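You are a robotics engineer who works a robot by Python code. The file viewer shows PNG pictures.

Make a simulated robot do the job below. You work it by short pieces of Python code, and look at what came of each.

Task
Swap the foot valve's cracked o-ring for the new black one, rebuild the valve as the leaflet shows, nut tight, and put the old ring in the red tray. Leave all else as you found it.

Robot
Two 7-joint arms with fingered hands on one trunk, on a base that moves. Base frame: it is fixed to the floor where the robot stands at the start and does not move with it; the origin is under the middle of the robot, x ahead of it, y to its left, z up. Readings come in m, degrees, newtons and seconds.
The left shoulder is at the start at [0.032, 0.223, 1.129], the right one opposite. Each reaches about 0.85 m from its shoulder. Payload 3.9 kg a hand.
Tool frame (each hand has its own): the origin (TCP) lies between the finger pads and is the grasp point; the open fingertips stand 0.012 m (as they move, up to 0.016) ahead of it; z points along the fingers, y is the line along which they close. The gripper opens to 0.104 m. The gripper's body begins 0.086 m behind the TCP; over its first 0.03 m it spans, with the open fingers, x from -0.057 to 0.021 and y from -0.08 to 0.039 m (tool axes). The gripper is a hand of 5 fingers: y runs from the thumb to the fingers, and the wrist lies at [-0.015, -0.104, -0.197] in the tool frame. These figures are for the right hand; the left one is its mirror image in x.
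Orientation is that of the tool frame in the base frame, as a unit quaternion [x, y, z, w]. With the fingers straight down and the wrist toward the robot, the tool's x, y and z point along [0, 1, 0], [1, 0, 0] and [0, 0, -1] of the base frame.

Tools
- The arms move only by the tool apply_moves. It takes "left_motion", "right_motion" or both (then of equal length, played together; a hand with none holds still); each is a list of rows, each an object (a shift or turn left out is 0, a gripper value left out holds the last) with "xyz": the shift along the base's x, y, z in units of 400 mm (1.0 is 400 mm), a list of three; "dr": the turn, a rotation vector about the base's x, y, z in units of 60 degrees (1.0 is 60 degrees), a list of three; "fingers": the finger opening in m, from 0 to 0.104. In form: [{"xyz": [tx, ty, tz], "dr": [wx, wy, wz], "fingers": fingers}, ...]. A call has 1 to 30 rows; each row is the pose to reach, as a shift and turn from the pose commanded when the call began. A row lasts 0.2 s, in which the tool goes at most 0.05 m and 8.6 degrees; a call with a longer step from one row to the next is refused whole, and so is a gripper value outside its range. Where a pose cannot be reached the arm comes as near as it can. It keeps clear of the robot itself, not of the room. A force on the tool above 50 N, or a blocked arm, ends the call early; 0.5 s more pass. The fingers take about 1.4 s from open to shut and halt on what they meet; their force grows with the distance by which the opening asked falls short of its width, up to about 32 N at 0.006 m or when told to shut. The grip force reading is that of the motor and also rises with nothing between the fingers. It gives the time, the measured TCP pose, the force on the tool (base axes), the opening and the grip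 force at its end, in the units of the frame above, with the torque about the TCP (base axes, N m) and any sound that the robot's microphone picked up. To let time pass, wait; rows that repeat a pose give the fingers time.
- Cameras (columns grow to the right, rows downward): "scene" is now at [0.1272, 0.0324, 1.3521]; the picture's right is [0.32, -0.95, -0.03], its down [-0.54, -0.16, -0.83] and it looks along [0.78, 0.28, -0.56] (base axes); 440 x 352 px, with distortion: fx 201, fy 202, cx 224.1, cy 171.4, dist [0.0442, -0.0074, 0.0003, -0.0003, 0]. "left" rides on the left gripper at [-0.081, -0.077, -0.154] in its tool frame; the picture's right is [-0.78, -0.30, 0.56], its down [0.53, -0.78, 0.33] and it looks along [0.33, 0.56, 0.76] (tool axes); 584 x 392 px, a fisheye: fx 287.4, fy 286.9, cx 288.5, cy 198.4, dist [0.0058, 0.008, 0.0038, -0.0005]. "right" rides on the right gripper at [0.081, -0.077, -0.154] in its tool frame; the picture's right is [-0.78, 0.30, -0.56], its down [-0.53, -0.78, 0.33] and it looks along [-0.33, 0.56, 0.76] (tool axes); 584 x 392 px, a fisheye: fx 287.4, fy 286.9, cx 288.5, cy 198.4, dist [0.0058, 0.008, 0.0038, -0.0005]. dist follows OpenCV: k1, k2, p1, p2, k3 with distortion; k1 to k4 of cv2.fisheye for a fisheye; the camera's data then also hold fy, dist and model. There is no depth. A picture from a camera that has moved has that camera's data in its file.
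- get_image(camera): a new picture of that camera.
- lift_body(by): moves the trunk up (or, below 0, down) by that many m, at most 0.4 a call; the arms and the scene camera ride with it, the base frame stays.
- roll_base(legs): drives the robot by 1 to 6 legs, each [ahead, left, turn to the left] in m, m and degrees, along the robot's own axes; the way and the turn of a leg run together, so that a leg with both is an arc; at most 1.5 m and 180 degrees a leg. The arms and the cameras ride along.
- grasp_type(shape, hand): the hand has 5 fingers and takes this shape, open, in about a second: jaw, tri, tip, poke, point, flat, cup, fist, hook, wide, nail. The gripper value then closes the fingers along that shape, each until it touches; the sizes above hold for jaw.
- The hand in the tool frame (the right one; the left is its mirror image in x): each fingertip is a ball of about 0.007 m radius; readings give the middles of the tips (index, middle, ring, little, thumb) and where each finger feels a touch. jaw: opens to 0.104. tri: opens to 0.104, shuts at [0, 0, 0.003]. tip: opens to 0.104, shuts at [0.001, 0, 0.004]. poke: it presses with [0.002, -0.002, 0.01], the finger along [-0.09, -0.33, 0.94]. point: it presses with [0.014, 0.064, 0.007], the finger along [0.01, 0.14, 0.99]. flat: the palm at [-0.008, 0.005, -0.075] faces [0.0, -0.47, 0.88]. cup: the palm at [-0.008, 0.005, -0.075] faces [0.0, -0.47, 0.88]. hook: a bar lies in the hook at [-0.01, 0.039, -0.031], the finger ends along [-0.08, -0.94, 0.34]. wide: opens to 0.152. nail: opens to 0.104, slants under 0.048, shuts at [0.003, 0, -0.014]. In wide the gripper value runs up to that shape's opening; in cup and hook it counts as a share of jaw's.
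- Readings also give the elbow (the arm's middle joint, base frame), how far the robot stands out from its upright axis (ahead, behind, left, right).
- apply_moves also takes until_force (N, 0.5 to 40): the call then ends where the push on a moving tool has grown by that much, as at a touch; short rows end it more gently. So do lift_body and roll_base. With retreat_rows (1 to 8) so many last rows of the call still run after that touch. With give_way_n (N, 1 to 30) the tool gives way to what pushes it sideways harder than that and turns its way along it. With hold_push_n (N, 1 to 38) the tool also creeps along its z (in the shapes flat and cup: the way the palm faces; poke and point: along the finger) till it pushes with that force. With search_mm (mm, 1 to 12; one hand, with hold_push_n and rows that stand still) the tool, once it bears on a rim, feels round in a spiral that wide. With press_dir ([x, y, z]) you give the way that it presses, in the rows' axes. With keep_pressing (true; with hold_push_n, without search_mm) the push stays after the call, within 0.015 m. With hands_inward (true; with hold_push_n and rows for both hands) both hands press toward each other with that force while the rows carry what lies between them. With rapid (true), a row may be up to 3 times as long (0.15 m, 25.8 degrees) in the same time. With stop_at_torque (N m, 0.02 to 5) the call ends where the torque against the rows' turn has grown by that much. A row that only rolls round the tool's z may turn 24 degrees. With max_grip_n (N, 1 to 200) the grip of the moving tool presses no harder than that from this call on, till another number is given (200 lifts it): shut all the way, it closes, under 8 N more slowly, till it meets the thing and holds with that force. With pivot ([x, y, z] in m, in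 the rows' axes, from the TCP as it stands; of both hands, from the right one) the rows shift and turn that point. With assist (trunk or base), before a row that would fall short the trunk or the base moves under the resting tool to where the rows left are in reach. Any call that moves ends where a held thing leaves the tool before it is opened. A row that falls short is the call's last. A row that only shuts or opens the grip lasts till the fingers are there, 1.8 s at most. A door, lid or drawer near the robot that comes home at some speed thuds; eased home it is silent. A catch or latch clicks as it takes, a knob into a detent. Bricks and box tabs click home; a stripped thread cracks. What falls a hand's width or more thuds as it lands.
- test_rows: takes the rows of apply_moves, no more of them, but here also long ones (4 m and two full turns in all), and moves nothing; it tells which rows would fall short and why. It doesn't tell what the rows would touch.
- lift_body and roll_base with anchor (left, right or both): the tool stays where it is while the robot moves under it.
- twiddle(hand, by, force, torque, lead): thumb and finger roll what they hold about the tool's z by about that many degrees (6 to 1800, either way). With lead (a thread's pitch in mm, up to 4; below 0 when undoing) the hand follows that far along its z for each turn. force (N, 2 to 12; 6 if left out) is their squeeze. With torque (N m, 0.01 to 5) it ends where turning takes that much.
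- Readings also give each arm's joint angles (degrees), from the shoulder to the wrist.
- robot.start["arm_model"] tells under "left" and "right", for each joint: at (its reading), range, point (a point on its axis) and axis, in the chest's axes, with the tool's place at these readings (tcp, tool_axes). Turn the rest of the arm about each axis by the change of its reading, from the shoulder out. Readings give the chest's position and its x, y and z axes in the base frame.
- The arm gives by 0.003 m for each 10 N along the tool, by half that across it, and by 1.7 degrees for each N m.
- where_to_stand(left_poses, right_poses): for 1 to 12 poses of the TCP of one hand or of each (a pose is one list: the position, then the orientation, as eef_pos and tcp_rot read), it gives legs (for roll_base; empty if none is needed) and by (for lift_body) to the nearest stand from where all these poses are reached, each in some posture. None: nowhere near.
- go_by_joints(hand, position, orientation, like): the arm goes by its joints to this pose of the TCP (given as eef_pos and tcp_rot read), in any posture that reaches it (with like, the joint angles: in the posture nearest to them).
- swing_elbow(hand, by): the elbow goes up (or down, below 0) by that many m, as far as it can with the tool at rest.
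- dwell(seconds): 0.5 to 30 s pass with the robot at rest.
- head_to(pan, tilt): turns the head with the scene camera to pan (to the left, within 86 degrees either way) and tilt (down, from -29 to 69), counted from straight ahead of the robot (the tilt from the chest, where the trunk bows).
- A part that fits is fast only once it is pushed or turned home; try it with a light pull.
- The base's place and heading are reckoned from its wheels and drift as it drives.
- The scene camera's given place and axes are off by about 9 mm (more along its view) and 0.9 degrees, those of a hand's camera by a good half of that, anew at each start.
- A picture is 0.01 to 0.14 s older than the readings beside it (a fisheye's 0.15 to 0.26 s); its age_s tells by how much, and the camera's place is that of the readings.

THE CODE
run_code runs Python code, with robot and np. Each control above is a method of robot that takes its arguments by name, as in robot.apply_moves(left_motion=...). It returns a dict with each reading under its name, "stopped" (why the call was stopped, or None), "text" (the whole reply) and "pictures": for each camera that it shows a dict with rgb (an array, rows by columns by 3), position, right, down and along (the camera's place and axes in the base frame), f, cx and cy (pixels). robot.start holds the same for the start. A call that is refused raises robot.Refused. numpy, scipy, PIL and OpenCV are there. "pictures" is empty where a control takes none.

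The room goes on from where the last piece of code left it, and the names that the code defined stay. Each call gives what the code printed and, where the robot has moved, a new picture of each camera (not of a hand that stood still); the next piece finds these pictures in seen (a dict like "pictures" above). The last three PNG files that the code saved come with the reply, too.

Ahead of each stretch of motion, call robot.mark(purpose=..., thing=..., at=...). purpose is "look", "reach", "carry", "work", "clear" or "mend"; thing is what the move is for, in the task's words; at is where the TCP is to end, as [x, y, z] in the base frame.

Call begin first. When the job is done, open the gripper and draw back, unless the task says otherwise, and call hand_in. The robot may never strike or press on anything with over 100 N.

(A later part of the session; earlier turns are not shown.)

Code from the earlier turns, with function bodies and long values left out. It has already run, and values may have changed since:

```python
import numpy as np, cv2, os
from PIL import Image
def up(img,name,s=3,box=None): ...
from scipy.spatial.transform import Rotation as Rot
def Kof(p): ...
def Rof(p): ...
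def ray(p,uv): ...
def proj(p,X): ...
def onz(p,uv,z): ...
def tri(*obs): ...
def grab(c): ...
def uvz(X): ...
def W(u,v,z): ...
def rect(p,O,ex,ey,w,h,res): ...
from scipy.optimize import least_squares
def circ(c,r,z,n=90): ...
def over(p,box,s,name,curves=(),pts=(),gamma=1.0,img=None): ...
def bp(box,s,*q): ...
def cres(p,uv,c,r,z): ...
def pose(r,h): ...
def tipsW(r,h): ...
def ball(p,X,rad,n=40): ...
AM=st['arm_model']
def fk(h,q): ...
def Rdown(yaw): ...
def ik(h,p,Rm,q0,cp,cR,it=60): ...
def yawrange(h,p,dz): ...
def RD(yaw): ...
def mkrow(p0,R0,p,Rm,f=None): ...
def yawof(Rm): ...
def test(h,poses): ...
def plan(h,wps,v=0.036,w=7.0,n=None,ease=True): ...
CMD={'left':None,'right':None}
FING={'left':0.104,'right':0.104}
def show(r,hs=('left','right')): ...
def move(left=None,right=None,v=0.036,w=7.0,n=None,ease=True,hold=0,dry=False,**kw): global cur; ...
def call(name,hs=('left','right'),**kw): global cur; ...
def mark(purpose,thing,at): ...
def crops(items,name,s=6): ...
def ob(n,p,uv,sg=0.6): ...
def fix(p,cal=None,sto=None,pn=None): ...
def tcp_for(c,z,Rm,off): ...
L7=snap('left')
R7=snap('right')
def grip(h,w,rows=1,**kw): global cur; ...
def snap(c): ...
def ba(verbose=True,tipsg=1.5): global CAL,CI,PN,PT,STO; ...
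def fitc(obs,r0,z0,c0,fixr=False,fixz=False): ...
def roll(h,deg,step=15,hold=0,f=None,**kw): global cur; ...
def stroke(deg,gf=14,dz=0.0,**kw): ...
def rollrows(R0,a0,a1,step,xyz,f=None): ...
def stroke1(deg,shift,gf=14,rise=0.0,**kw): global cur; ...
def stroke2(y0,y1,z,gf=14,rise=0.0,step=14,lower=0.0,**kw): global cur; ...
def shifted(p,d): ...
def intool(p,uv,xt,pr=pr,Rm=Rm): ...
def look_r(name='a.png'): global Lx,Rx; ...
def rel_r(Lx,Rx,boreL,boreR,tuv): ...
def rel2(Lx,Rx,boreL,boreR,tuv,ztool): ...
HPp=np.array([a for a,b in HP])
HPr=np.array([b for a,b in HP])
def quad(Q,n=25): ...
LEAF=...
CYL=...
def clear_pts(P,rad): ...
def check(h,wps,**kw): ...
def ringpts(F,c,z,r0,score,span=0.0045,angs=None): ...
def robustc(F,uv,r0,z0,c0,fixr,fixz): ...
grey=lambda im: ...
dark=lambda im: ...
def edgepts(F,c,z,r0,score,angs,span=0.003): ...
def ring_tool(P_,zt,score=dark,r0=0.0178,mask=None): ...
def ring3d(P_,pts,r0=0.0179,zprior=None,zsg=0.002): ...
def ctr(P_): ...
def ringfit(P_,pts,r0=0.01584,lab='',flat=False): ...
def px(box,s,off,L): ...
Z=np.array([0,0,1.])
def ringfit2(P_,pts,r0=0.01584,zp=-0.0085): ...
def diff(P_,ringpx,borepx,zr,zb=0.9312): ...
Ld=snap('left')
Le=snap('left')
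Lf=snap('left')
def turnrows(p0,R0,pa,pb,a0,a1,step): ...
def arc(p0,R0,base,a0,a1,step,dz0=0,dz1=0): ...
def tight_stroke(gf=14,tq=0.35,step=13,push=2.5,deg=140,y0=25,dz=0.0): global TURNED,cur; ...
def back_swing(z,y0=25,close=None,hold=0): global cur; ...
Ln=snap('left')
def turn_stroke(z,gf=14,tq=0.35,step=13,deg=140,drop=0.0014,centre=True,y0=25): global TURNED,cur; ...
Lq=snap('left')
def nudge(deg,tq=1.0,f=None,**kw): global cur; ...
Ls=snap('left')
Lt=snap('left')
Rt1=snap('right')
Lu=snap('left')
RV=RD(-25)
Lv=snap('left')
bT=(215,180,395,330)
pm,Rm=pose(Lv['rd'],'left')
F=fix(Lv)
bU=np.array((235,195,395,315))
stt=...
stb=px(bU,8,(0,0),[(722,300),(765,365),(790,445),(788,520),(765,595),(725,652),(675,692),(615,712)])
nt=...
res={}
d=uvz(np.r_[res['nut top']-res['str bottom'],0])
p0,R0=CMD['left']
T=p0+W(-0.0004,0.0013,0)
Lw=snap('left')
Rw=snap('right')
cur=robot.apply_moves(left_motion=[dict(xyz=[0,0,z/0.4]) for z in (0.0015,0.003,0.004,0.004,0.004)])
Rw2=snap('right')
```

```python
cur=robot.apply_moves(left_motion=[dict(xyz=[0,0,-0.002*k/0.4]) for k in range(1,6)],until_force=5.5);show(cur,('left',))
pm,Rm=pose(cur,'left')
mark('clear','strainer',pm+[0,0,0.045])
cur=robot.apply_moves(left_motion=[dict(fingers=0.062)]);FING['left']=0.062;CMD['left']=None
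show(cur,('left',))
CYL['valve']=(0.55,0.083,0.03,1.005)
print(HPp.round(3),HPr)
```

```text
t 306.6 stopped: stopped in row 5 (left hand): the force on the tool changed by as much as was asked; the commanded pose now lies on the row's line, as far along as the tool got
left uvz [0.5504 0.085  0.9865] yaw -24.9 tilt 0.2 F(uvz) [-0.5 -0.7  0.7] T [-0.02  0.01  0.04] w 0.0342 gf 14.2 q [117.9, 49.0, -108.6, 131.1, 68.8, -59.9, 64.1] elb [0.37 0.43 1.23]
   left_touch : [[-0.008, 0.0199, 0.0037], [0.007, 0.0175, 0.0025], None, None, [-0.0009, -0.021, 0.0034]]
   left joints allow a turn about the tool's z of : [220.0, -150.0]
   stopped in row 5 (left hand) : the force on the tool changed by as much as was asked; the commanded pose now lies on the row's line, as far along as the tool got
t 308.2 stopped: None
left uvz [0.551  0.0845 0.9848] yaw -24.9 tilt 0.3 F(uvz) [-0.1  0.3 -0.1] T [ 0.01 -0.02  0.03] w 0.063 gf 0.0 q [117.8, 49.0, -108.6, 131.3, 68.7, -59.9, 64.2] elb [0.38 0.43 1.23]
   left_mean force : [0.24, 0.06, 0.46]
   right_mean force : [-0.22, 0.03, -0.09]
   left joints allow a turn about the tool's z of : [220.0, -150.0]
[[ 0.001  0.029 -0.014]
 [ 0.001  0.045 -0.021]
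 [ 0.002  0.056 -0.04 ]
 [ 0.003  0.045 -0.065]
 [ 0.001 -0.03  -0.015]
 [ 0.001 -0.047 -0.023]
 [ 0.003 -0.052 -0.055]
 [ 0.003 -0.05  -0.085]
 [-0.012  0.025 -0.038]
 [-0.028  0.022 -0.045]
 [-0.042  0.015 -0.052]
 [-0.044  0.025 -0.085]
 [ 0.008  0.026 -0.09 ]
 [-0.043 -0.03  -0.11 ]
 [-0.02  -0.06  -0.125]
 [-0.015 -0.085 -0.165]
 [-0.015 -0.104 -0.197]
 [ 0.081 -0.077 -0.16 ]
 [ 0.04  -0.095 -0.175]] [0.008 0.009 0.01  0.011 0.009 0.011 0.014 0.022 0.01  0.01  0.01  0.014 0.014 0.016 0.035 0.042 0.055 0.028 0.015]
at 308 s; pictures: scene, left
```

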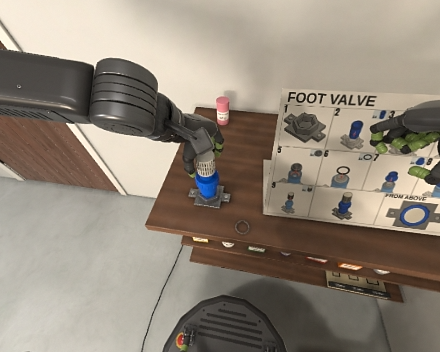

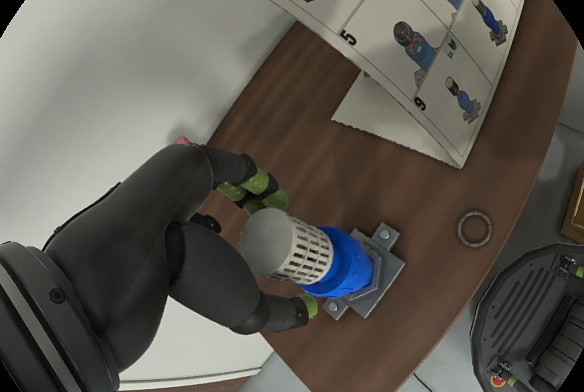

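```python
def tile(items,name,s):
    ims=[over(p,b,s,None,gamma=0.6) for p,b in items];H=max(i.shape[0] for i in ims)
    Image.fromarray(np.hstack([np.pad(i,((0,H-i.shape[0]),(0,0),(0,0))) for i in ims])).save(name)
tile([(Lt,(290,0,584,180))],'a.png',5)
tile([(Lu,(290,0,420,60)),(Ld,(205,20,335,160))],'b.png',6)
tile([(Lq,(100,60,330,230))],'c.png',6)
print(LEAF.data.min(0),LEAF.data.max(0),len(LEAF.data))
print(AM['left']['range'])
```

```text
[ 0.5207 -0.4918  0.84  ] [ 0.728  -0.0603  1.1027] 6100
[[-66.0, 170.0], [-23.0, 147.0], [-147.0, 147.0], [2.0, 144.0], [-164.0, 164.0], [-115.0, 115.0], [-172.0, 172.0]]
at 308 s; pictures: a.png, b.png, c.png
```

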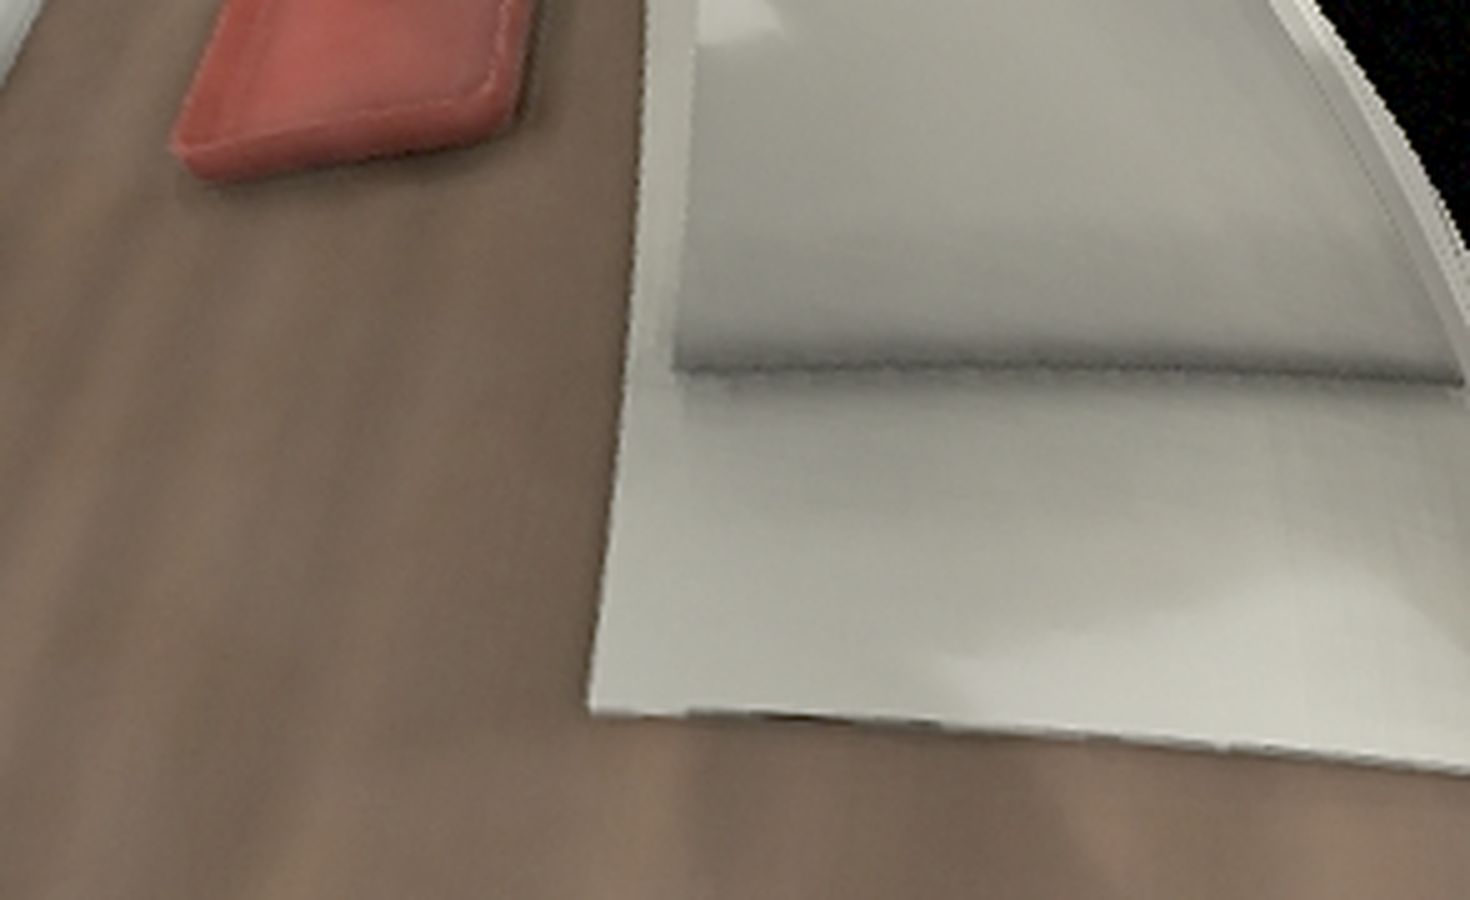

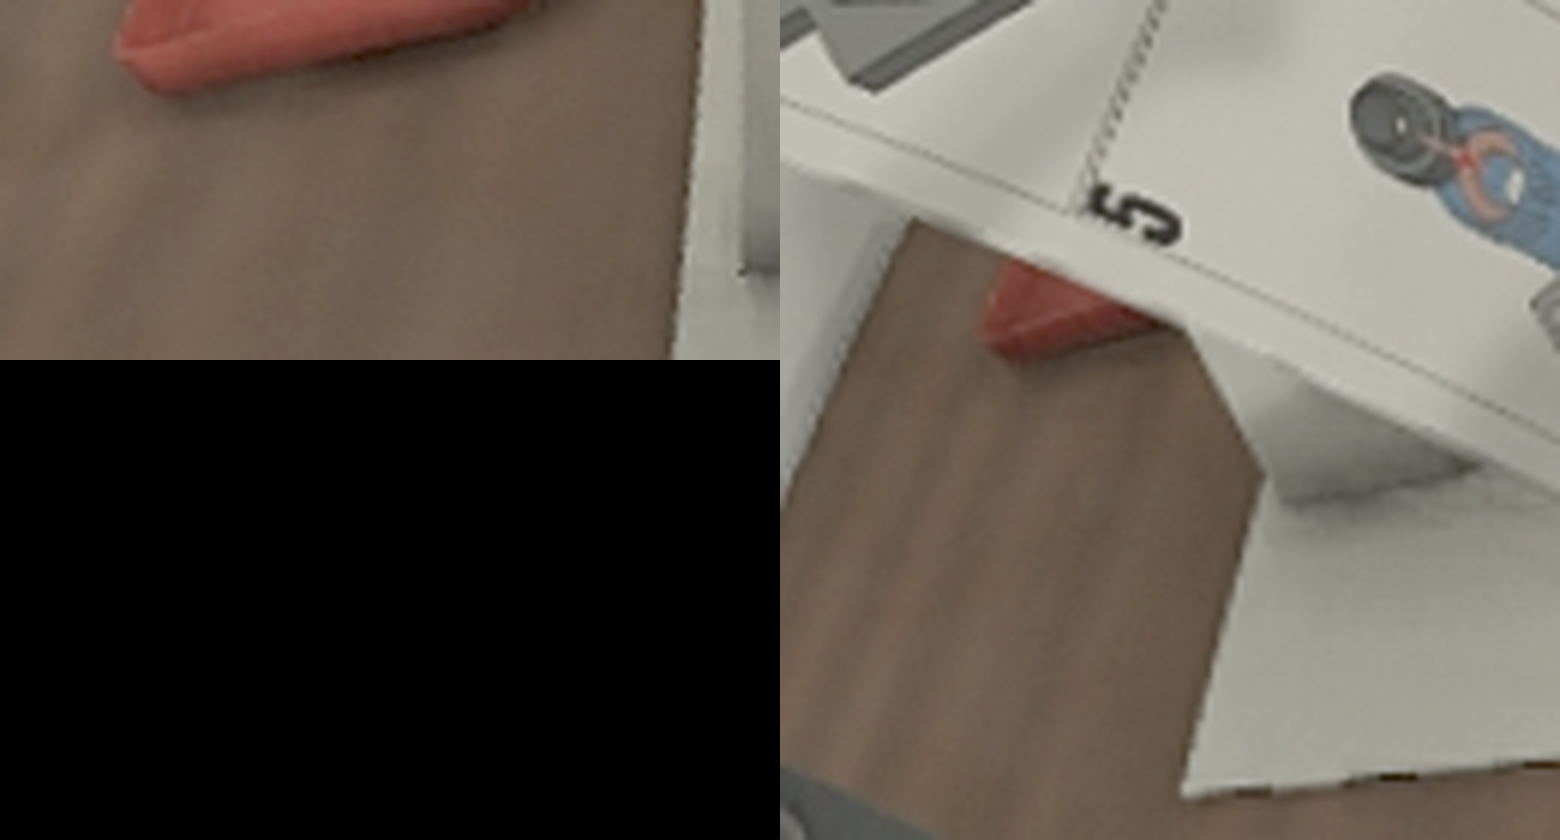

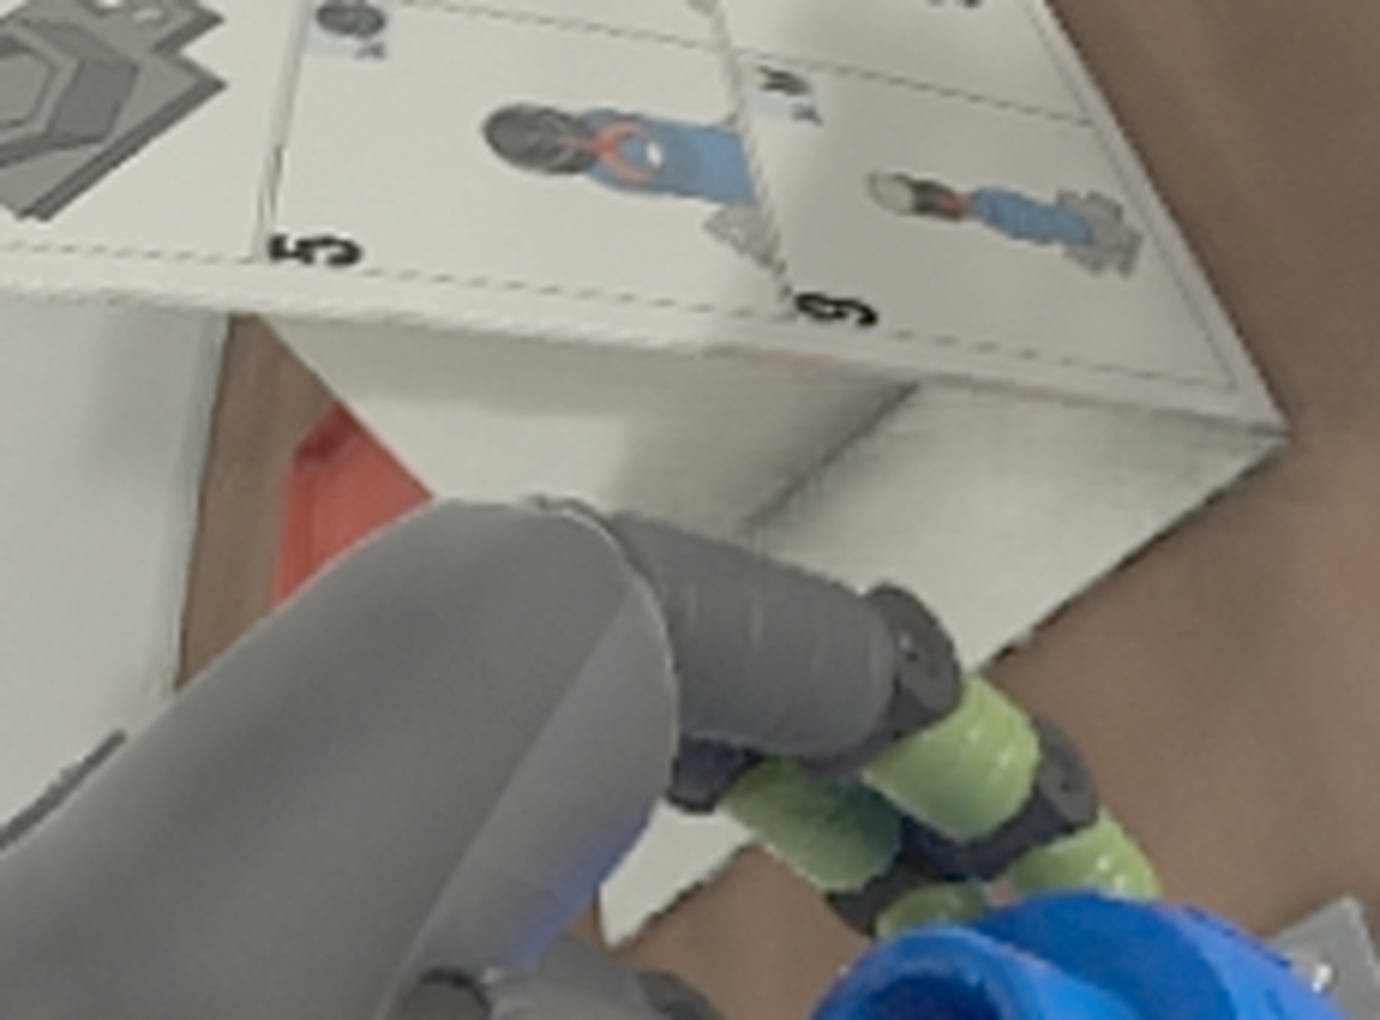

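```python
def P1(box,s,x,y): return px(np.array(box),s,(0,0),[(x,y)])[0]
bt_=(290,0,584,180)
X,e=tri((fix(Lt),P1(bt_,5,172,147)),(fix(Lu),P1((290,0),6,117,47)),(fix(Ld),P1((205,20),6,203,325)));print('rim corner',uvz(X),e)
for nm,(x,y),z in (('bot far',(210,184),0.839),('bot near',(510,130),0.839),('rim far',(172,147),0.853),('rim near',(492,90),0.853),('rim far top',(228,0),0.853),('rim near top',(505,0),0.853),('foot corner',(588,712),0.842),('foot top',(645,0),0.842),('block rear',(673,370),0.843),('block front',(1462,383),0.843)):
    print(nm,uvz(onz(fix(Lt),P1(bt_,5,x,y),z)).round(3))
print('far rim corner',uvz(onz(fix(Lq),P1((100,60),6,292,455),0.853)).round(3))
X,e=tri((fix(Lt),P1(bt_,5,673,370)),(fix(Ld),P1((205,20),6,1285-780,503)),(fix(Lq),P1((100,60),6,745,525)));print('block corner',uvz(X),e)
# rear edge of the block: intersect rays with the plane v=block side
for Pq,q in((Ld,P1((205,20),6,1185-780,330)),(Lq,P1((100,60),6,260,318)),(Lt,P1(bt_,5,697,0))):
    Fq=fix(Pq);o=uvz(Fq['position']);d_=uvz(ray(Fq,q));t=(uvz(X)[1]-o[1])/d_[1];print('rear edge',(o+t*d_).round(3))
print(cur['robot x, y, heading'],cur['stands out'],uvz(cur['chest position']),cur['trunk travel left (down, up)'])
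```

```text
rim corner [ 0.8596 -0.2306  0.8529] [0.0016, 0.0002, 0.0016]
bot far [ 0.852 -0.225  0.839]
bot near [ 0.761 -0.23   0.839]
rim far [ 0.858 -0.228  0.853]
rim near [ 0.761 -0.23   0.853]
rim far top [ 0.861 -0.302  0.853]
rim near top [ 0.763 -0.271  0.853]
foot corner [ 0.711 -0.054  0.842]
foot top [ 0.727 -0.279  0.842]
block rear [ 0.706 -0.138  0.843]
block front [ 0.54  -0.149  0.843]
far rim corner [ 0.866 -0.341  0.853]
block corner [ 0.6927 -0.1457  0.8388] [0.0153, 0.0173, 0.0319]
rear edge [ 0.696 -0.146  0.905]
rear edge [ 0.676 -0.146  0.969]
rear edge [ 0.681 -0.146  0.931]
[0.1247, 0.0855, 49.8] [0.475, 0.389, 0.528, 0.604] [ 0.1375 -0.036   1.146 ] [-0.261, 0.13]
at 308 s; pictures: none, as the robot has not moved
```

```python
from scipy.spatial import cKDTree
# add the stand's rear block to the obstacle cloud
blk=[]
for v_ in np.arange(-0.14,-0.42,-0.008):
    for z_ in np.arange(0.84,1.10,0.008):
        blk.append((0.706-0.029*(v_+0.14)*2.2-(z_-0.84)*0.05,v_,z_))
LEAF=cKDTree(np.r_[LEAF.data,np.array(blk)])
cp0=np.array(cur['chest position']);cR0=np.array(cur['chest axes']).T;bx,by,bh=cur['robot x, y, heading'];B0=np.array([bx,by,0.])
def stance(u,v,dh,dz=0):
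    Q=Rot.from_rotvec(Z*np.radians(dh)).as_matrix();B=W(u,v,0)
    return B+Q@(cp0-B0)+Z*dz,Q@cR0
def Rtilt(yaw,tx=0,ty=0): return RD(yaw)@Rot.from_euler('xy',[tx,ty],degrees=True).as_matrix()
def evalpose(p,Rm,cp,cR,q0):
    q,e,pts=ik('left',p,Rm,q0,cp,cR)
    P=(HPp*[-1,1,1])@Rm.T+p
    o=clear_pts(P,HPr);fa=np.linspace(pts[3],pts[5],9);ua=np.linspace(pts[1],pts[3],5)
    a=clear_pts(np.r_[fa,ua],0.055)
    return q,e,pts,o,a
q0=np.array([95,35,-100,80,97,-45,0.])
t_,Rc,pts,axs=fk('left',q0);print('upper',np.linalg.norm(pts[3]-pts[1]),'fore',np.linalg.norm(pts[5]-pts[3]),'base uv',uvz(B0))
out=[]
for (bu,bv) in ((0.147,-0.036),(0.19,-0.036),(0.22,-0.03),(0.22,0.02),(0.24,0.0),(0.2,0.08),(0.24,0.08)):
  for dh in (-20,-30,-40,-50,-60):
    cp,cR=stance(bu,bv,dh)
    for yaw in (-80,-95,-110):
      for tx in (0,-15,15):
        Rm=Rtilt(yaw,tx);p=W(0.815,-0.272,0.842)
        q,e,pts,o,a=evalpose(p,Rm,cp,cR,q0)
        if e<1e-3: out.append((min(min(o.values()),min(a.values())),bu,bv,dh,yaw,tx,min(o,key=o.get),round(min(o.values()),3),min(a,key=a.get),round(min(a.values()),3),uvz(pts[3]).round(2),q.round(0)))
out.sort(key=lambda x:-x[0])
for o in out[:25]:print(o)
print(len(out))
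```

```text
upper 0.32815906854810456 fore 0.30306174952086545 base uv [ 0.1468 -0.0362  0.    ]
(np.float64(0.034567362982123276), 0.19, -0.036, -50, -110, 0, 'leaf', np.float64(0.035), 'leaf', np.float64(0.044), array([0.7 , 0.07, 1.1 ]), array([ 82.,  48., -89.,  59., 120., -58., -62.]))
(np.float64(0.034567362982123276), 0.19, -0.036, -60, -110, 0, 'leaf', np.float64(0.035), 'bwall', np.float64(0.048), array([0.72, 0.08, 1.11]), array([ 82.,  65., -92.,  72., 122., -53., -60.]))
(np.float64(0.034567362982123276), 0.22, -0.03, -40, -110, 0, 'leaf', np.float64(0.035), 'leaf', np.float64(0.047), array([0.7 , 0.07, 1.09]), array([ 82.,  32., -88.,  53., 117., -59., -61.]))
(np.float64(0.034567362982123276), 0.22, -0.03, -50, -110, 0, 'leaf', np.float64(0.035), 'bwall', np.float64(0.048), array([0.73, 0.09, 1.1 ]), array([ 82.,  50., -91.,  68., 117., -54., -55.]))
(np.float64(0.034567362982123276), 0.22, -0.03, -60, -110, 0, 'leaf', np.float64(0.035), 'bwall', np.float64(0.048), array([0.75, 0.09, 1.12]), array([ 83.,  67., -94.,  79., 118., -49., -53.]))
(np.float64(0.034567362982123276), 0.22, 0.02, -50, -110, 0, 'leaf', np.float64(0.035), 'bwall', np.float64(0.048), array([0.73, 0.08, 1.09]), array([ 82.,  40., -89.,  58., 117., -56., -56.]))
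(np.float64(0.034567362982123276), 0.22, 0.02, -60, -110, 0, 'leaf', np.float64(0.035), 'bwall', np.float64(0.048), array([0.75, 0.09, 1.11]), array([ 83.,  58., -92.,  71., 117., -50., -52.]))
(np.float64(0.034567362982123276), 0.24, 0.0, -40, -110, 0, 'leaf', np.float64(0.035), 'bwall', np.float64(0.048), array([0.72, 0.08, 1.09]), array([ 83.,  28., -89.,  53., 116., -57., -57.]))
(np.float64(0.034567362982123276), 0.24, 0.0, -50, -110, 0, 'leaf', np.float64(0.035), 'bwall', np.float64(0.048), array([0.75, 0.1 , 1.1 ]), array([ 83.,  46., -91.,  68., 115., -52., -51.]))
(np.float64(0.034567362982123276), 0.24, 0.0, -60, -110, 0, 'leaf', np.float64(0.035), 'bwall', np.float64(0.048), array([0.77, 0.1 , 1.11]), array([ 84.,  63., -95.,  80., 115., -47., -48.]))
(np.float64(0.034567362982123276), 0.2, 0.08, -60, -110, 0, 'leaf', np.float64(0.035), 'bwall', np.float64(0.048), array([0.72, 0.08, 1.1 ]), array([ 82.,  45., -89.,  51., 119., -56., -58.]))
(np.float64(0.034567362982123276), 0.24, 0.08, -50, -110, 0, 'leaf', np.float64(0.035), 'bwall', np.float64(0.048), array([0.73, 0.09, 1.09]), array([ 83.,  30., -89.,  48., 116., -56., -55.]))
(np.float64(0.034567362982123276), 0.24, 0.08, -60, -110, 0, 'leaf', np.float64(0.035), 'bwall', np.float64(0.048), array([0.76, 0.1 , 1.1 ]), array([ 83.,  49., -91.,  64., 115., -50., -49.]))
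(np.float64(0.03180557591758077), 0.22, 0.02, -40, -110, 0, 'leaf', np.float64(0.035), 'leaf', np.float64(0.032), array([0.68, 0.06, 1.09]), array([ 83.,  20., -87.,  38., 117., -62., -64.]))
(np.float64(0.030887347413567294), 0.147, -0.036, -60, -110, -15, 'bwall', np.float64(0.031), 'bwall', np.float64(0.031), array([0.67, 0.07, 1.08]), array([ 70.,  63., -79.,  55., 141., -58., -84.]))
(np.float64(0.030822441928069537), 0.2, 0.08, -60, -110, -15, 'bwall', np.float64(0.031), 'bwall', np.float64(0.031), array([0.72, 0.11, 1.07]), array([ 73.,  50., -78.,  53., 131., -51., -72.]))
(np.float64(0.030804176030346513), 0.24, 0.08, -40, -110, -15, 'bwall', np.float64(0.031), 'bwall', np.float64(0.031), array([0.68, 0.09, 1.06]), array([ 77.,  13., -76.,  27., 125., -59., -77.]))
(np.float64(0.030769305464640233), 0.22, 0.02, -60, -110, -15, 'bwall', np.float64(0.031), 'bwall', np.float64(0.031), array([0.75, 0.13, 1.08]), array([ 71.,  63., -81.,  71., 134., -45., -70.]))
(np.float64(0.030766599858690617), 0.19, -0.036, -60, -110, -15, 'bwall', np.float64(0.031), 'bwall', np.float64(0.031), array([0.72, 0.11, 1.09]), array([ 69.,  69., -82.,  70., 140., -49., -78.]))
(np.float64(0.03076459309123874), 0.24, 0.0, -60, -110, -15, 'bwall', np.float64(0.031), 'bwall', np.float64(0.031), array([0.77, 0.13, 1.09]), array([ 71.,  68., -84.,  80., 134., -41., -68.]))
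(np.float64(0.030764139349826185), 0.22, 0.02, -50, -110, -15, 'bwall', np.float64(0.031), 'bwall', np.float64(0.031), array([0.72, 0.12, 1.06]), array([ 73.,  45., -78.,  59., 128., -51., -70.]))
(np.float64(0.03076307206968836), 0.24, 0.08, -50, -110, -15, 'bwall', np.float64(0.031), 'bwall', np.float64(0.031), array([0.73, 0.12, 1.06]), array([ 75.,  36., -78.,  52., 125., -50., -67.]))
(np.float64(0.030760182936417406), 0.22, -0.03, -50, -110, -15, 'bwall', np.float64(0.031), 'bwall', np.float64(0.031), array([0.73, 0.12, 1.07]), array([ 72.,  54., -79.,  68., 130., -50., -71.]))
(np.float64(0.030755846093313548), 0.24, 0.0, -40, -110, -15, 'bwall', np.float64(0.031), 'bwall', np.float64(0.031), array([0.72, 0.11, 1.05]), array([ 74.,  33., -79.,  55., 125., -54., -70.]))
(np.float64(0.030753316061907503), 0.24, 0.08, -60, -110, -15, 'bwall', np.float64(0.031), 'bwall', np.float64(0.031), array([0.76, 0.14, 1.07]), array([ 72.,  54., -80.,  66., 128., -44., -64.]))
220
at 308 s; pictures: none, as the robot has not moved
```

```python
CYL['valve']=(0.55,0.083,0.03,0.936);CYL['strainer']=(0.55,0.083,0.021,1.005)
for yaw in (-20,-35,-45,-55,-60,-65,-75):
    p=W(0.478,-0.021,0.833);q,e,pts,o,a=evalpose(p,RD(yaw),cp0,cR0,cur['left_joint angles'])
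    print(yaw,round(e,4),{k:round(v,3) for k,v in o.items() if v<0.06},{k:round(v,3) for k,v in a.items() if v<0.06},q.round(0),uvz(pts[3]).round(2))
Lx1=snap('left')
def ringedge(P_,c,z,score,r0=0.0178):
    F=fix(P_);A_=np.linspace(0,2*np.pi,24,endpoint=False)
    for sp in (0.006,0.003):
        e=edgepts(F,c,z,r0,score,A_,span=sp)
        s=least_squares(lambda x:cres(F,e,x[:2],x[2],z),[c[0],c[1],r0],x_scale=1e-3,loss='cauchy',f_scale=0.0004);c=np.r_[s.x[:2],z]
    print(uvz(c),'r %.4f med %.5f'%(s.x[2],np.median(np.abs(s.fun))));return c
grey=lambda im:im[...,2]-im[...,0]
for P_ in (Lx1,Lv,Ls,Ln,Le,Lf,Rt1): c=ringedge(P_,W(0.478,-0.021,0.8415),0.8415,grey)
```

```text
-20 0.0 {'leaf': np.float64(0.017), 'valve': np.float64(0.035), 'strainer': np.float64(0.044)} {} [  94.   21. -116.  133.   33.  -77.  104.] [0.48 0.3  1.14]
-35 0.0001 {'leaf': np.float64(0.009), 'valve': np.float64(0.042), 'strainer': np.float64(0.051)} {} [  94.   27. -117.  132.   32.  -64.   88.] [0.47 0.33 1.14]
-45 0.0 {'leaf': np.float64(0.01), 'valve': np.float64(0.036), 'strainer': np.float64(0.045)} {} [  94.   30. -117.  131.   34.  -55.   76.] [0.46 0.34 1.14]
-55 0.0 {'leaf': np.float64(0.014), 'valve': np.float64(0.031), 'strainer': np.float64(0.04)} {'strainer': np.float64(0.047)} [  95.   32. -117.  129.   39.  -46.   63.] [0.45 0.35 1.14]
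-60 0.0 {'leaf': np.float64(0.016), 'valve': np.float64(0.03), 'strainer': np.float64(0.038)} {'strainer': np.float64(0.039)} [  96.   32. -118.  128.   42.  -42.   56.] [0.45 0.36 1.15]
-65 0.0 {'leaf': np.float64(0.019), 'valve': np.float64(0.028), 'strainer': np.float64(0.03)} {'strainer': np.float64(0.03)} [  97.   33. -118.  127.   47.  -38.   48.] [0.45 0.36 1.15]
-75 0.0 {'leaf': np.float64(0.025), 'valve': np.float64(0.019), 'strainer': np.float64(0.013)} {'valve': np.float64(0.054), 'strainer': np.float64(0.013)} [ 100.   32. -121.  124.   59.  -30.   31.] [0.45 0.35 1.17]
[ 0.4789 -0.0201  0.8415] r 0.0182 med 0.00021
[ 0.4766 -0.0215  0.8415] r 0.0182 med 0.00027
[ 0.4778 -0.0194  0.8415] r 0.0183 med 0.00027
[ 0.4758 -0.0184  0.8415] r 0.0182 med 0.00025
[ 0.4775 -0.0193  0.8415] r 0.0182 med 0.00021
[ 0.4769 -0.0214  0.8415] r 0.0188 med 0.00042
[ 0.477  -0.0201  0.8415] r 0.0185 med 0.00020
at 308 s; pictures: none, as the robot has not moved
```

```python
pm,Rm=pose(cur,'left');CMD['left']=None
OLDC=W(0.4772,-0.020,0.8415);RO=RD(-63)
mark('clear','strainer',W(0.54,0.073,1.04))
move(left=[(pm+[0,0,0.035],RV),(W(0.535,0.068,1.042),RD(-32))],v=0.02)
mark('reach','cracked o-ring',np.r_[OLDC[:2],0.834])
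call('grasp_type',hs=('left',),shape='nail',hand='left');FING['left']=0.104
TO=tcp_for(OLDC,0.856,RO,(-0.001,0.0))
WL=[(W(0.487,0.0,1.01),RD(-52),0.06),(np.r_[TO[:2],0.93],RO,0.046),(TO,RO,0.046)]
check('left',WL,v=0.03)
move(left=WL,v=0.03,dry=True)
```

```text
t 309.6 stopped: None
left uvz [0.5338 0.0663 1.0428] yaw -31.6 tilt 0.5 F(uvz) [-0.1  0.3  0.4] T [ 0.01 -0.01  0.01] w 0.063 gf 0.0 q [123.4, 48.4, -102.0, 130.3, 82.0, -61.5, 54.6] elb [0.37 0.43 1.26]
   left joints allow a turn about the tool's z of : [210.0, -160.0]
t 310.4 stopped: None
left uvz [0.5333 0.068  1.044 ] yaw -32.1 tilt 0.3 F(uvz) [0.9 0.2 0.4] T [ 0.01  0.01 -0.01] w 0.0975 gf 0.1 q [123.3, 48.6, -102.0, 130.1, 82.3, -61.3, 53.7] elb [0.37 0.42 1.25]
{'leaf': (0.029, 9), 'valve': (0.037, 9), 'strainer': (0.035, 9), 'arm-strainer': (0.043, 9)} elbow end [0.44 0.37 1.15]
10 rows; every row is in reach
left fingertips at the last pose, as now bent (base frame): [[0.389, 0.328, 0.855], [0.331, 0.353, 0.901], [0.332, 0.369, 0.912], [0.334, 0.38, 0.919], [0.276, 0.358, 0.855]]
at 311 s; pictures: scene, left
```

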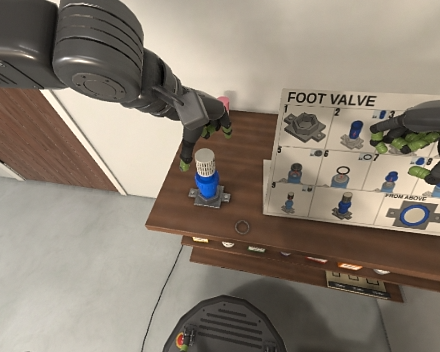

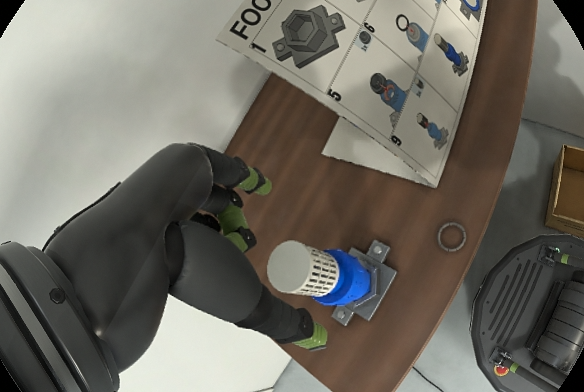

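```python
move(left=WL,v=0.026,hold=2)
print(cur['left_fingertips'])
Ly=snap('left');bV=np.array((240,195,350,305));over(Ly,tuple(bV),9,'a.png',gamma=0.7)
```

```text
t 315.2 stopped: None
left uvz [ 0.4771 -0.0208  0.8576] yaw -62.8 tilt 0.4 F(uvz) [-0.3  0.4 -0.4] T [-0.02 -0.01  0.03] w 0.0442 gf 0.0 q [96.6, 35.0, -112.8, 129.5, 50.5, -42.6, 47.1] elb [0.45 0.37 1.15]
   left_mean force : [0.16, -0.28, -0.66]
   right_mean force : [0.25, 0.09, 0.16]
   left joints allow a turn about the tool's z of : [20.0, -120.0]
[[-0.0015, 0.0302, -0.0133], [0.0091, -0.0043, -0.0471], [0.025, -0.0069, -0.056], [0.0357, -0.0096, -0.0624], [-0.0009, -0.0303, -0.0137]]
at 315 s; pictures: scene, left, a.png
```

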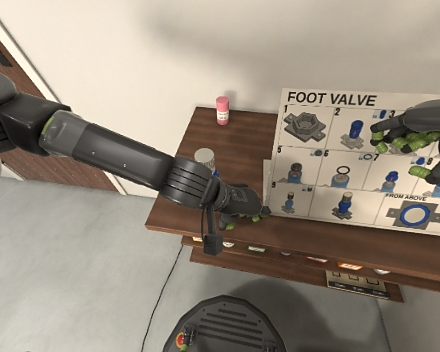

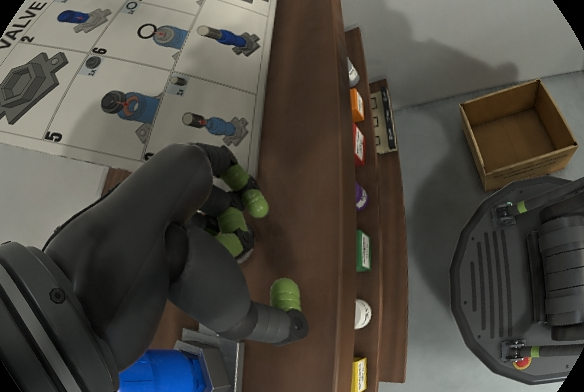

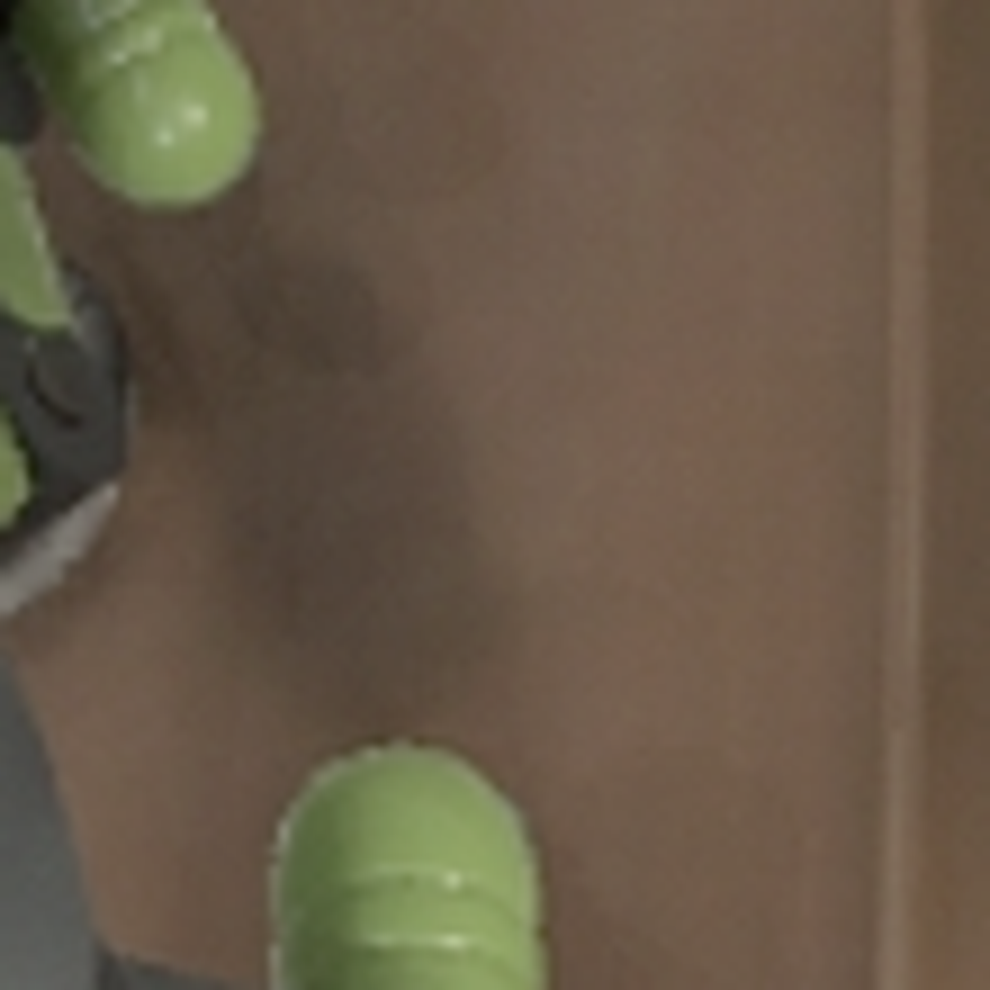

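```python
Ly=snap('left');Sy=snap('scene');Ry=snap('right')
over(fix(Ly),(150,100,450,392),4,'a.png',gamma=0.7,curves=[circ(OLDC,0.0178,0.8415)])
over(fix(Sy),(170,150,310,270),8,'b.png',gamma=0.7,curves=[circ(OLDC,0.0178,0.8415)])
over(fix(Ry),(30,0,230,220),5,'c.png',gamma=0.7,curves=[circ(OLDC,0.0178,0.8415)])
print(cur['text'])
```

```text
time: 315.2
left_eef_pos: [0.3329, 0.3424, 0.8576]
left_tcp_rot: [0.791, 0.612, -0.001, 0.003]
left_ft_force: [-0.5, 0.0, -0.4]
left_mean force: [0.16, -0.28, -0.66]
left_wrist_torque: [-0.01, -0.02, 0.03]
left_grip_width: 0.0442
left_grip_force: 0.0
left_shape: nail
left_fingertips: [[-0.0015, 0.0302, -0.0133], [0.0091, -0.0043, -0.0471], [0.025, -0.0069, -0.056], [0.0357, -0.0096, -0.0624], [-0.0009, -0.0303, -0.0137]]
left_joint angles: [96.6, 35.0, -112.8, 129.5, 50.5, -42.6, 47.1]
left_elbow: [0.0237, 0.5781, 1.1488]
right_eef_pos: [0.5542, 0.2371, 1.0549]
right_tcp_rot: [0.011, 1.0, 0.0, 0.0]
right_ft_force: [-0.5, 0.2, -0.9]
right_mean force: [0.25, 0.09, 0.16]
right_wrist_torque: [-0.03, -0.01, 0.05]
right_grip_width: 0.04
right_grip_force: 0.1
right_shape: nail
right_fingertips: [[0.0011, 0.0275, -0.0146], [-0.0097, -0.0042, -0.0474], [-0.0255, -0.0067, -0.0558], [-0.0369, -0.0084, -0.0616], [0.0023, -0.0284, -0.0151]]
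right_joint angles: [86.1, 72.1, -58.1, 126.3, -87.2, 75.6, -163.6]
right_elbow: [0.6212, -0.1425, 1.1391]
left joints allow a turn about the tool's z of: [20.0, -120.0]
trunk travel left (down, up): [-0.261, 0.13]
robot x, y, heading: [0.1247, 0.0855, 49.8]
stands out: [0.448, 0.389, 0.468, 0.604]
chest position: [0.1188, 0.0773, 1.1441]
chest axes: [[0.6445, 0.762, -0.0639], [-0.7635, 0.6458, 0.0009], [0.042, 0.0482, 0.998]]
head pan, tilt: [9.9, 48.0]
at 315 s; pictures: a.png, b.png, c.png
```

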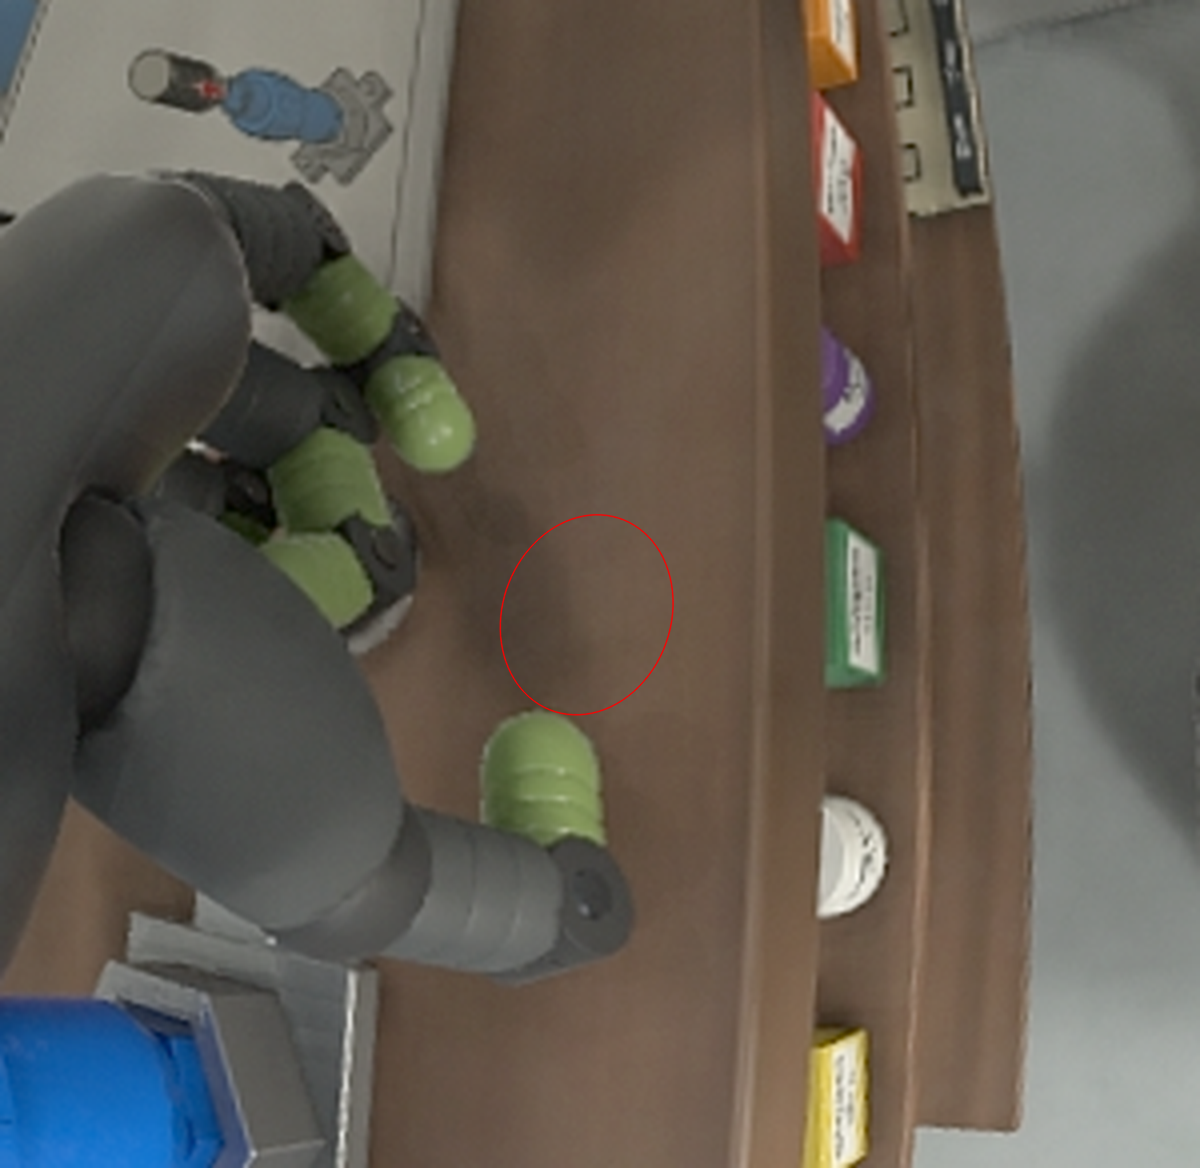

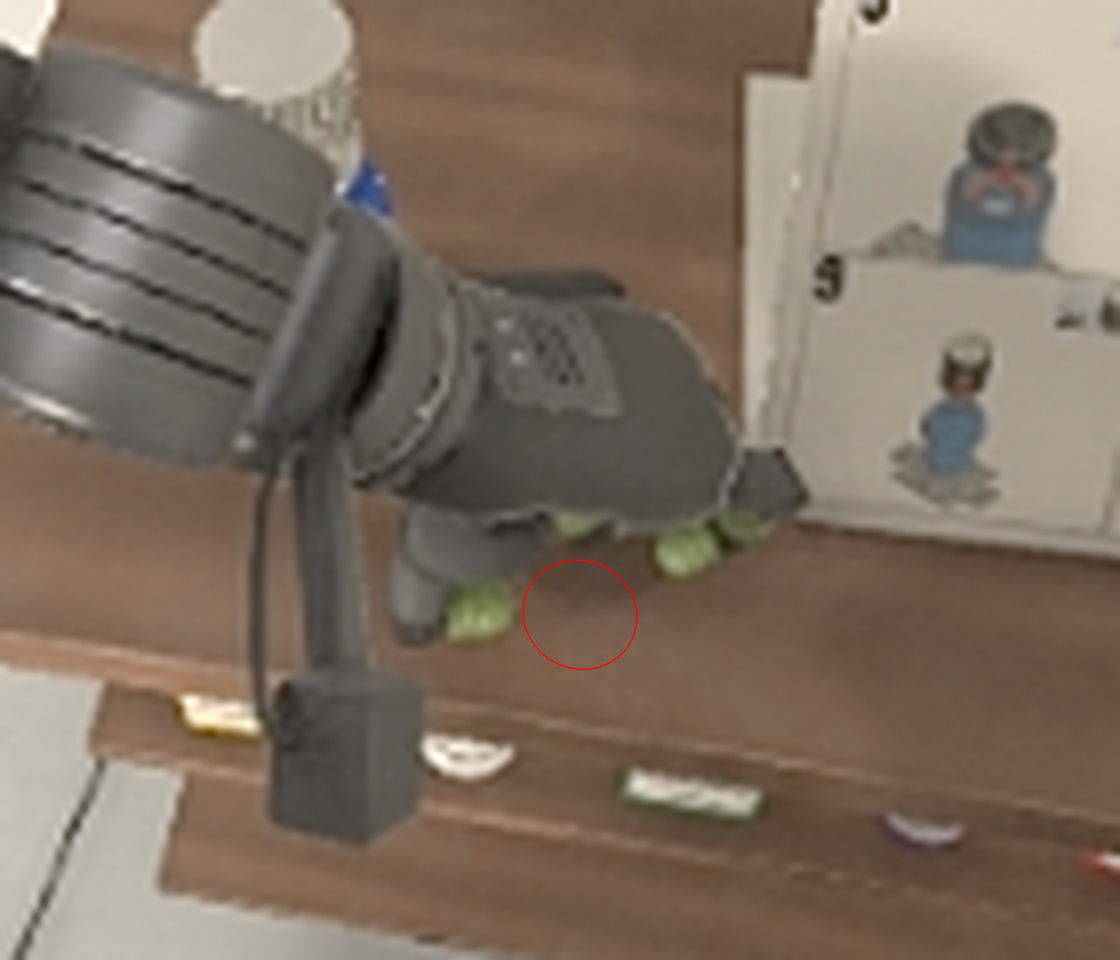

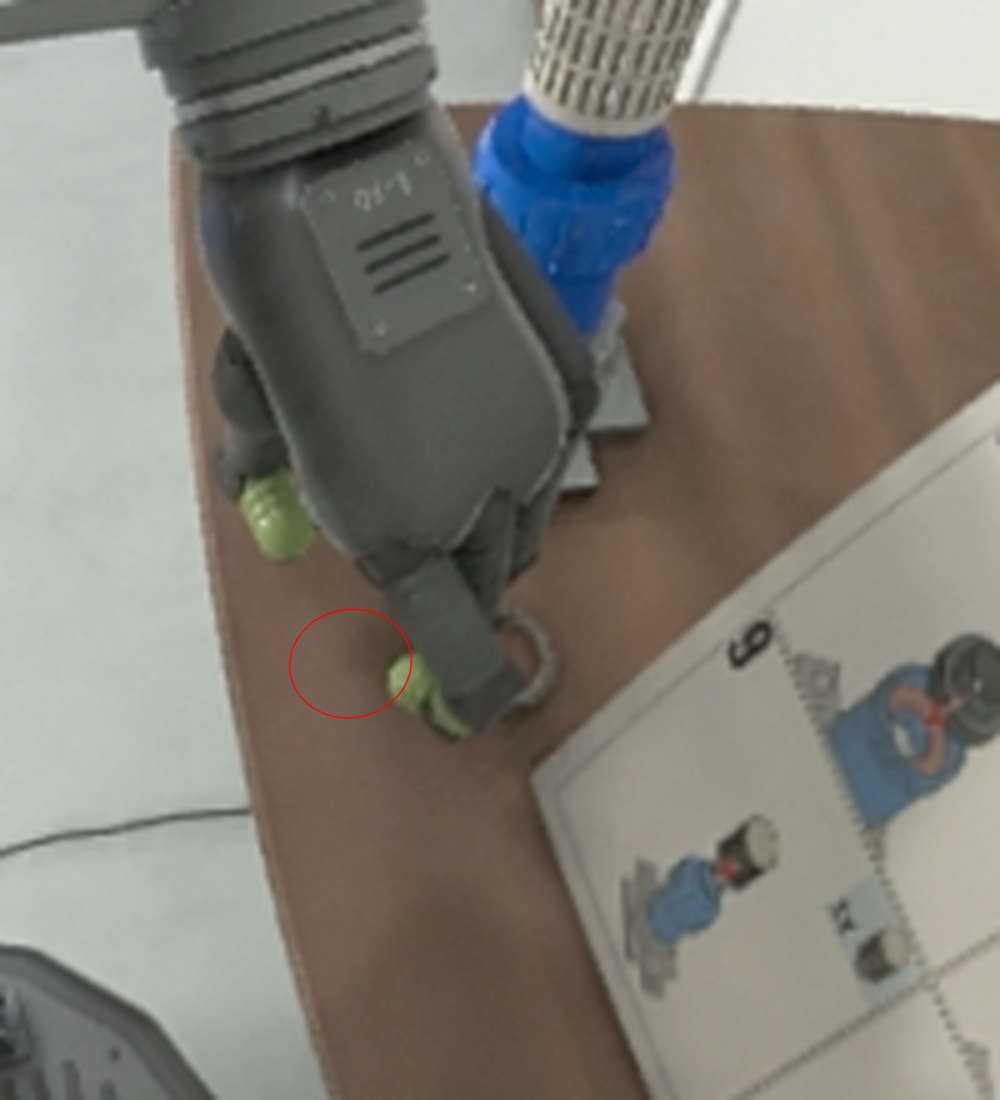

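```python
crops([(Rw,(60,0,230,200)),(Ry,(60,0,230,200))],'a.png',4)
over(Ry,(110,105,160,155),16,'b.png',gamma=0.7)
arc_=px(np.array((30,0)),5,(0,0),[(512,614),(535,626),(548,650),(547,678),(533,698),(510,708)])
x=fitc([(fix(Ry),arc_)],0.01584,0.8415,W(0.52,-0.02,0),True,True)
arcL=px(np.array((150,100)),4,(0,0),[(400,605),(380,630),(355,645)])
x2=fitc([(fix(Ry),arc_),(fix(Ly),arcL)],0.01584,0.8415,W(0.52,-0.02,0),True,True)
for yaw in (30,20,10,0,-10,-20,-30):
    p=np.r_[x[:2],0.833];q,e,pts,o,a=evalpose(p,RD(yaw),cp0,cR0,cur['left_joint angles'])
    print(yaw,round(e,4),{k:round(float(v),3) for k,v in o.items() if v<0.06},{k:round(float(v),3) for k,v in a.items() if v<0.06},q.round(0),uvz(pts[3]).round(2))
```

```text
circle uv [ 0.5202 -0.0281] r 0.0158 z 0.8415 rms 0.0003
circle uv [ 0.5209 -0.0304] r 0.0158 z 0.8415 rms 0.0028
30 0.0 {'leaf': 0.027, 'valve': 0.024, 'strainer': 0.033} {'strainer': 0.03} [  79.    9.  -99.  114.   45. -112.  131.] [0.48 0.23 1.06]
20 0.0 {'leaf': 0.029, 'valve': 0.021, 'strainer': 0.03} {'strainer': 0.034} [  75.   12.  -96.  118.   38. -110.  119.] [0.48 0.25 1.04]
10 0.0001 {'leaf': 0.025, 'valve': 0.021, 'strainer': 0.03} {'strainer': 0.041} [  77.   15.  -98.  121.   36. -103.  112.] [0.48 0.26 1.05]
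0 0.0003 {'leaf': 0.022, 'valve': 0.023, 'strainer': 0.032} {'strainer': 0.045} [  79.   19. -100.  123.   35.  -95.  105.] [0.47 0.28 1.06]
-10 0.0 {'leaf': 0.019, 'valve': 0.028, 'strainer': 0.037} {'strainer': 0.048} [  81.   22. -102.  124.   34.  -86.   97.] [0.47 0.3  1.07]
-20 0.0002 {'leaf': 0.011, 'valve': 0.029, 'strainer': 0.037} {'strainer': 0.046} [  83.   25. -104.  125.   34.  -77.   89.] [0.47 0.32 1.09]
-30 0.0 {'leaf': 0.003, 'valve': 0.023, 'strainer': 0.031} {'strainer': 0.04} [  85.   28. -106.  125.   35.  -68.   80.] [0.46 0.33 1.1 ]
at 315 s; pictures: a.png, b.png
```

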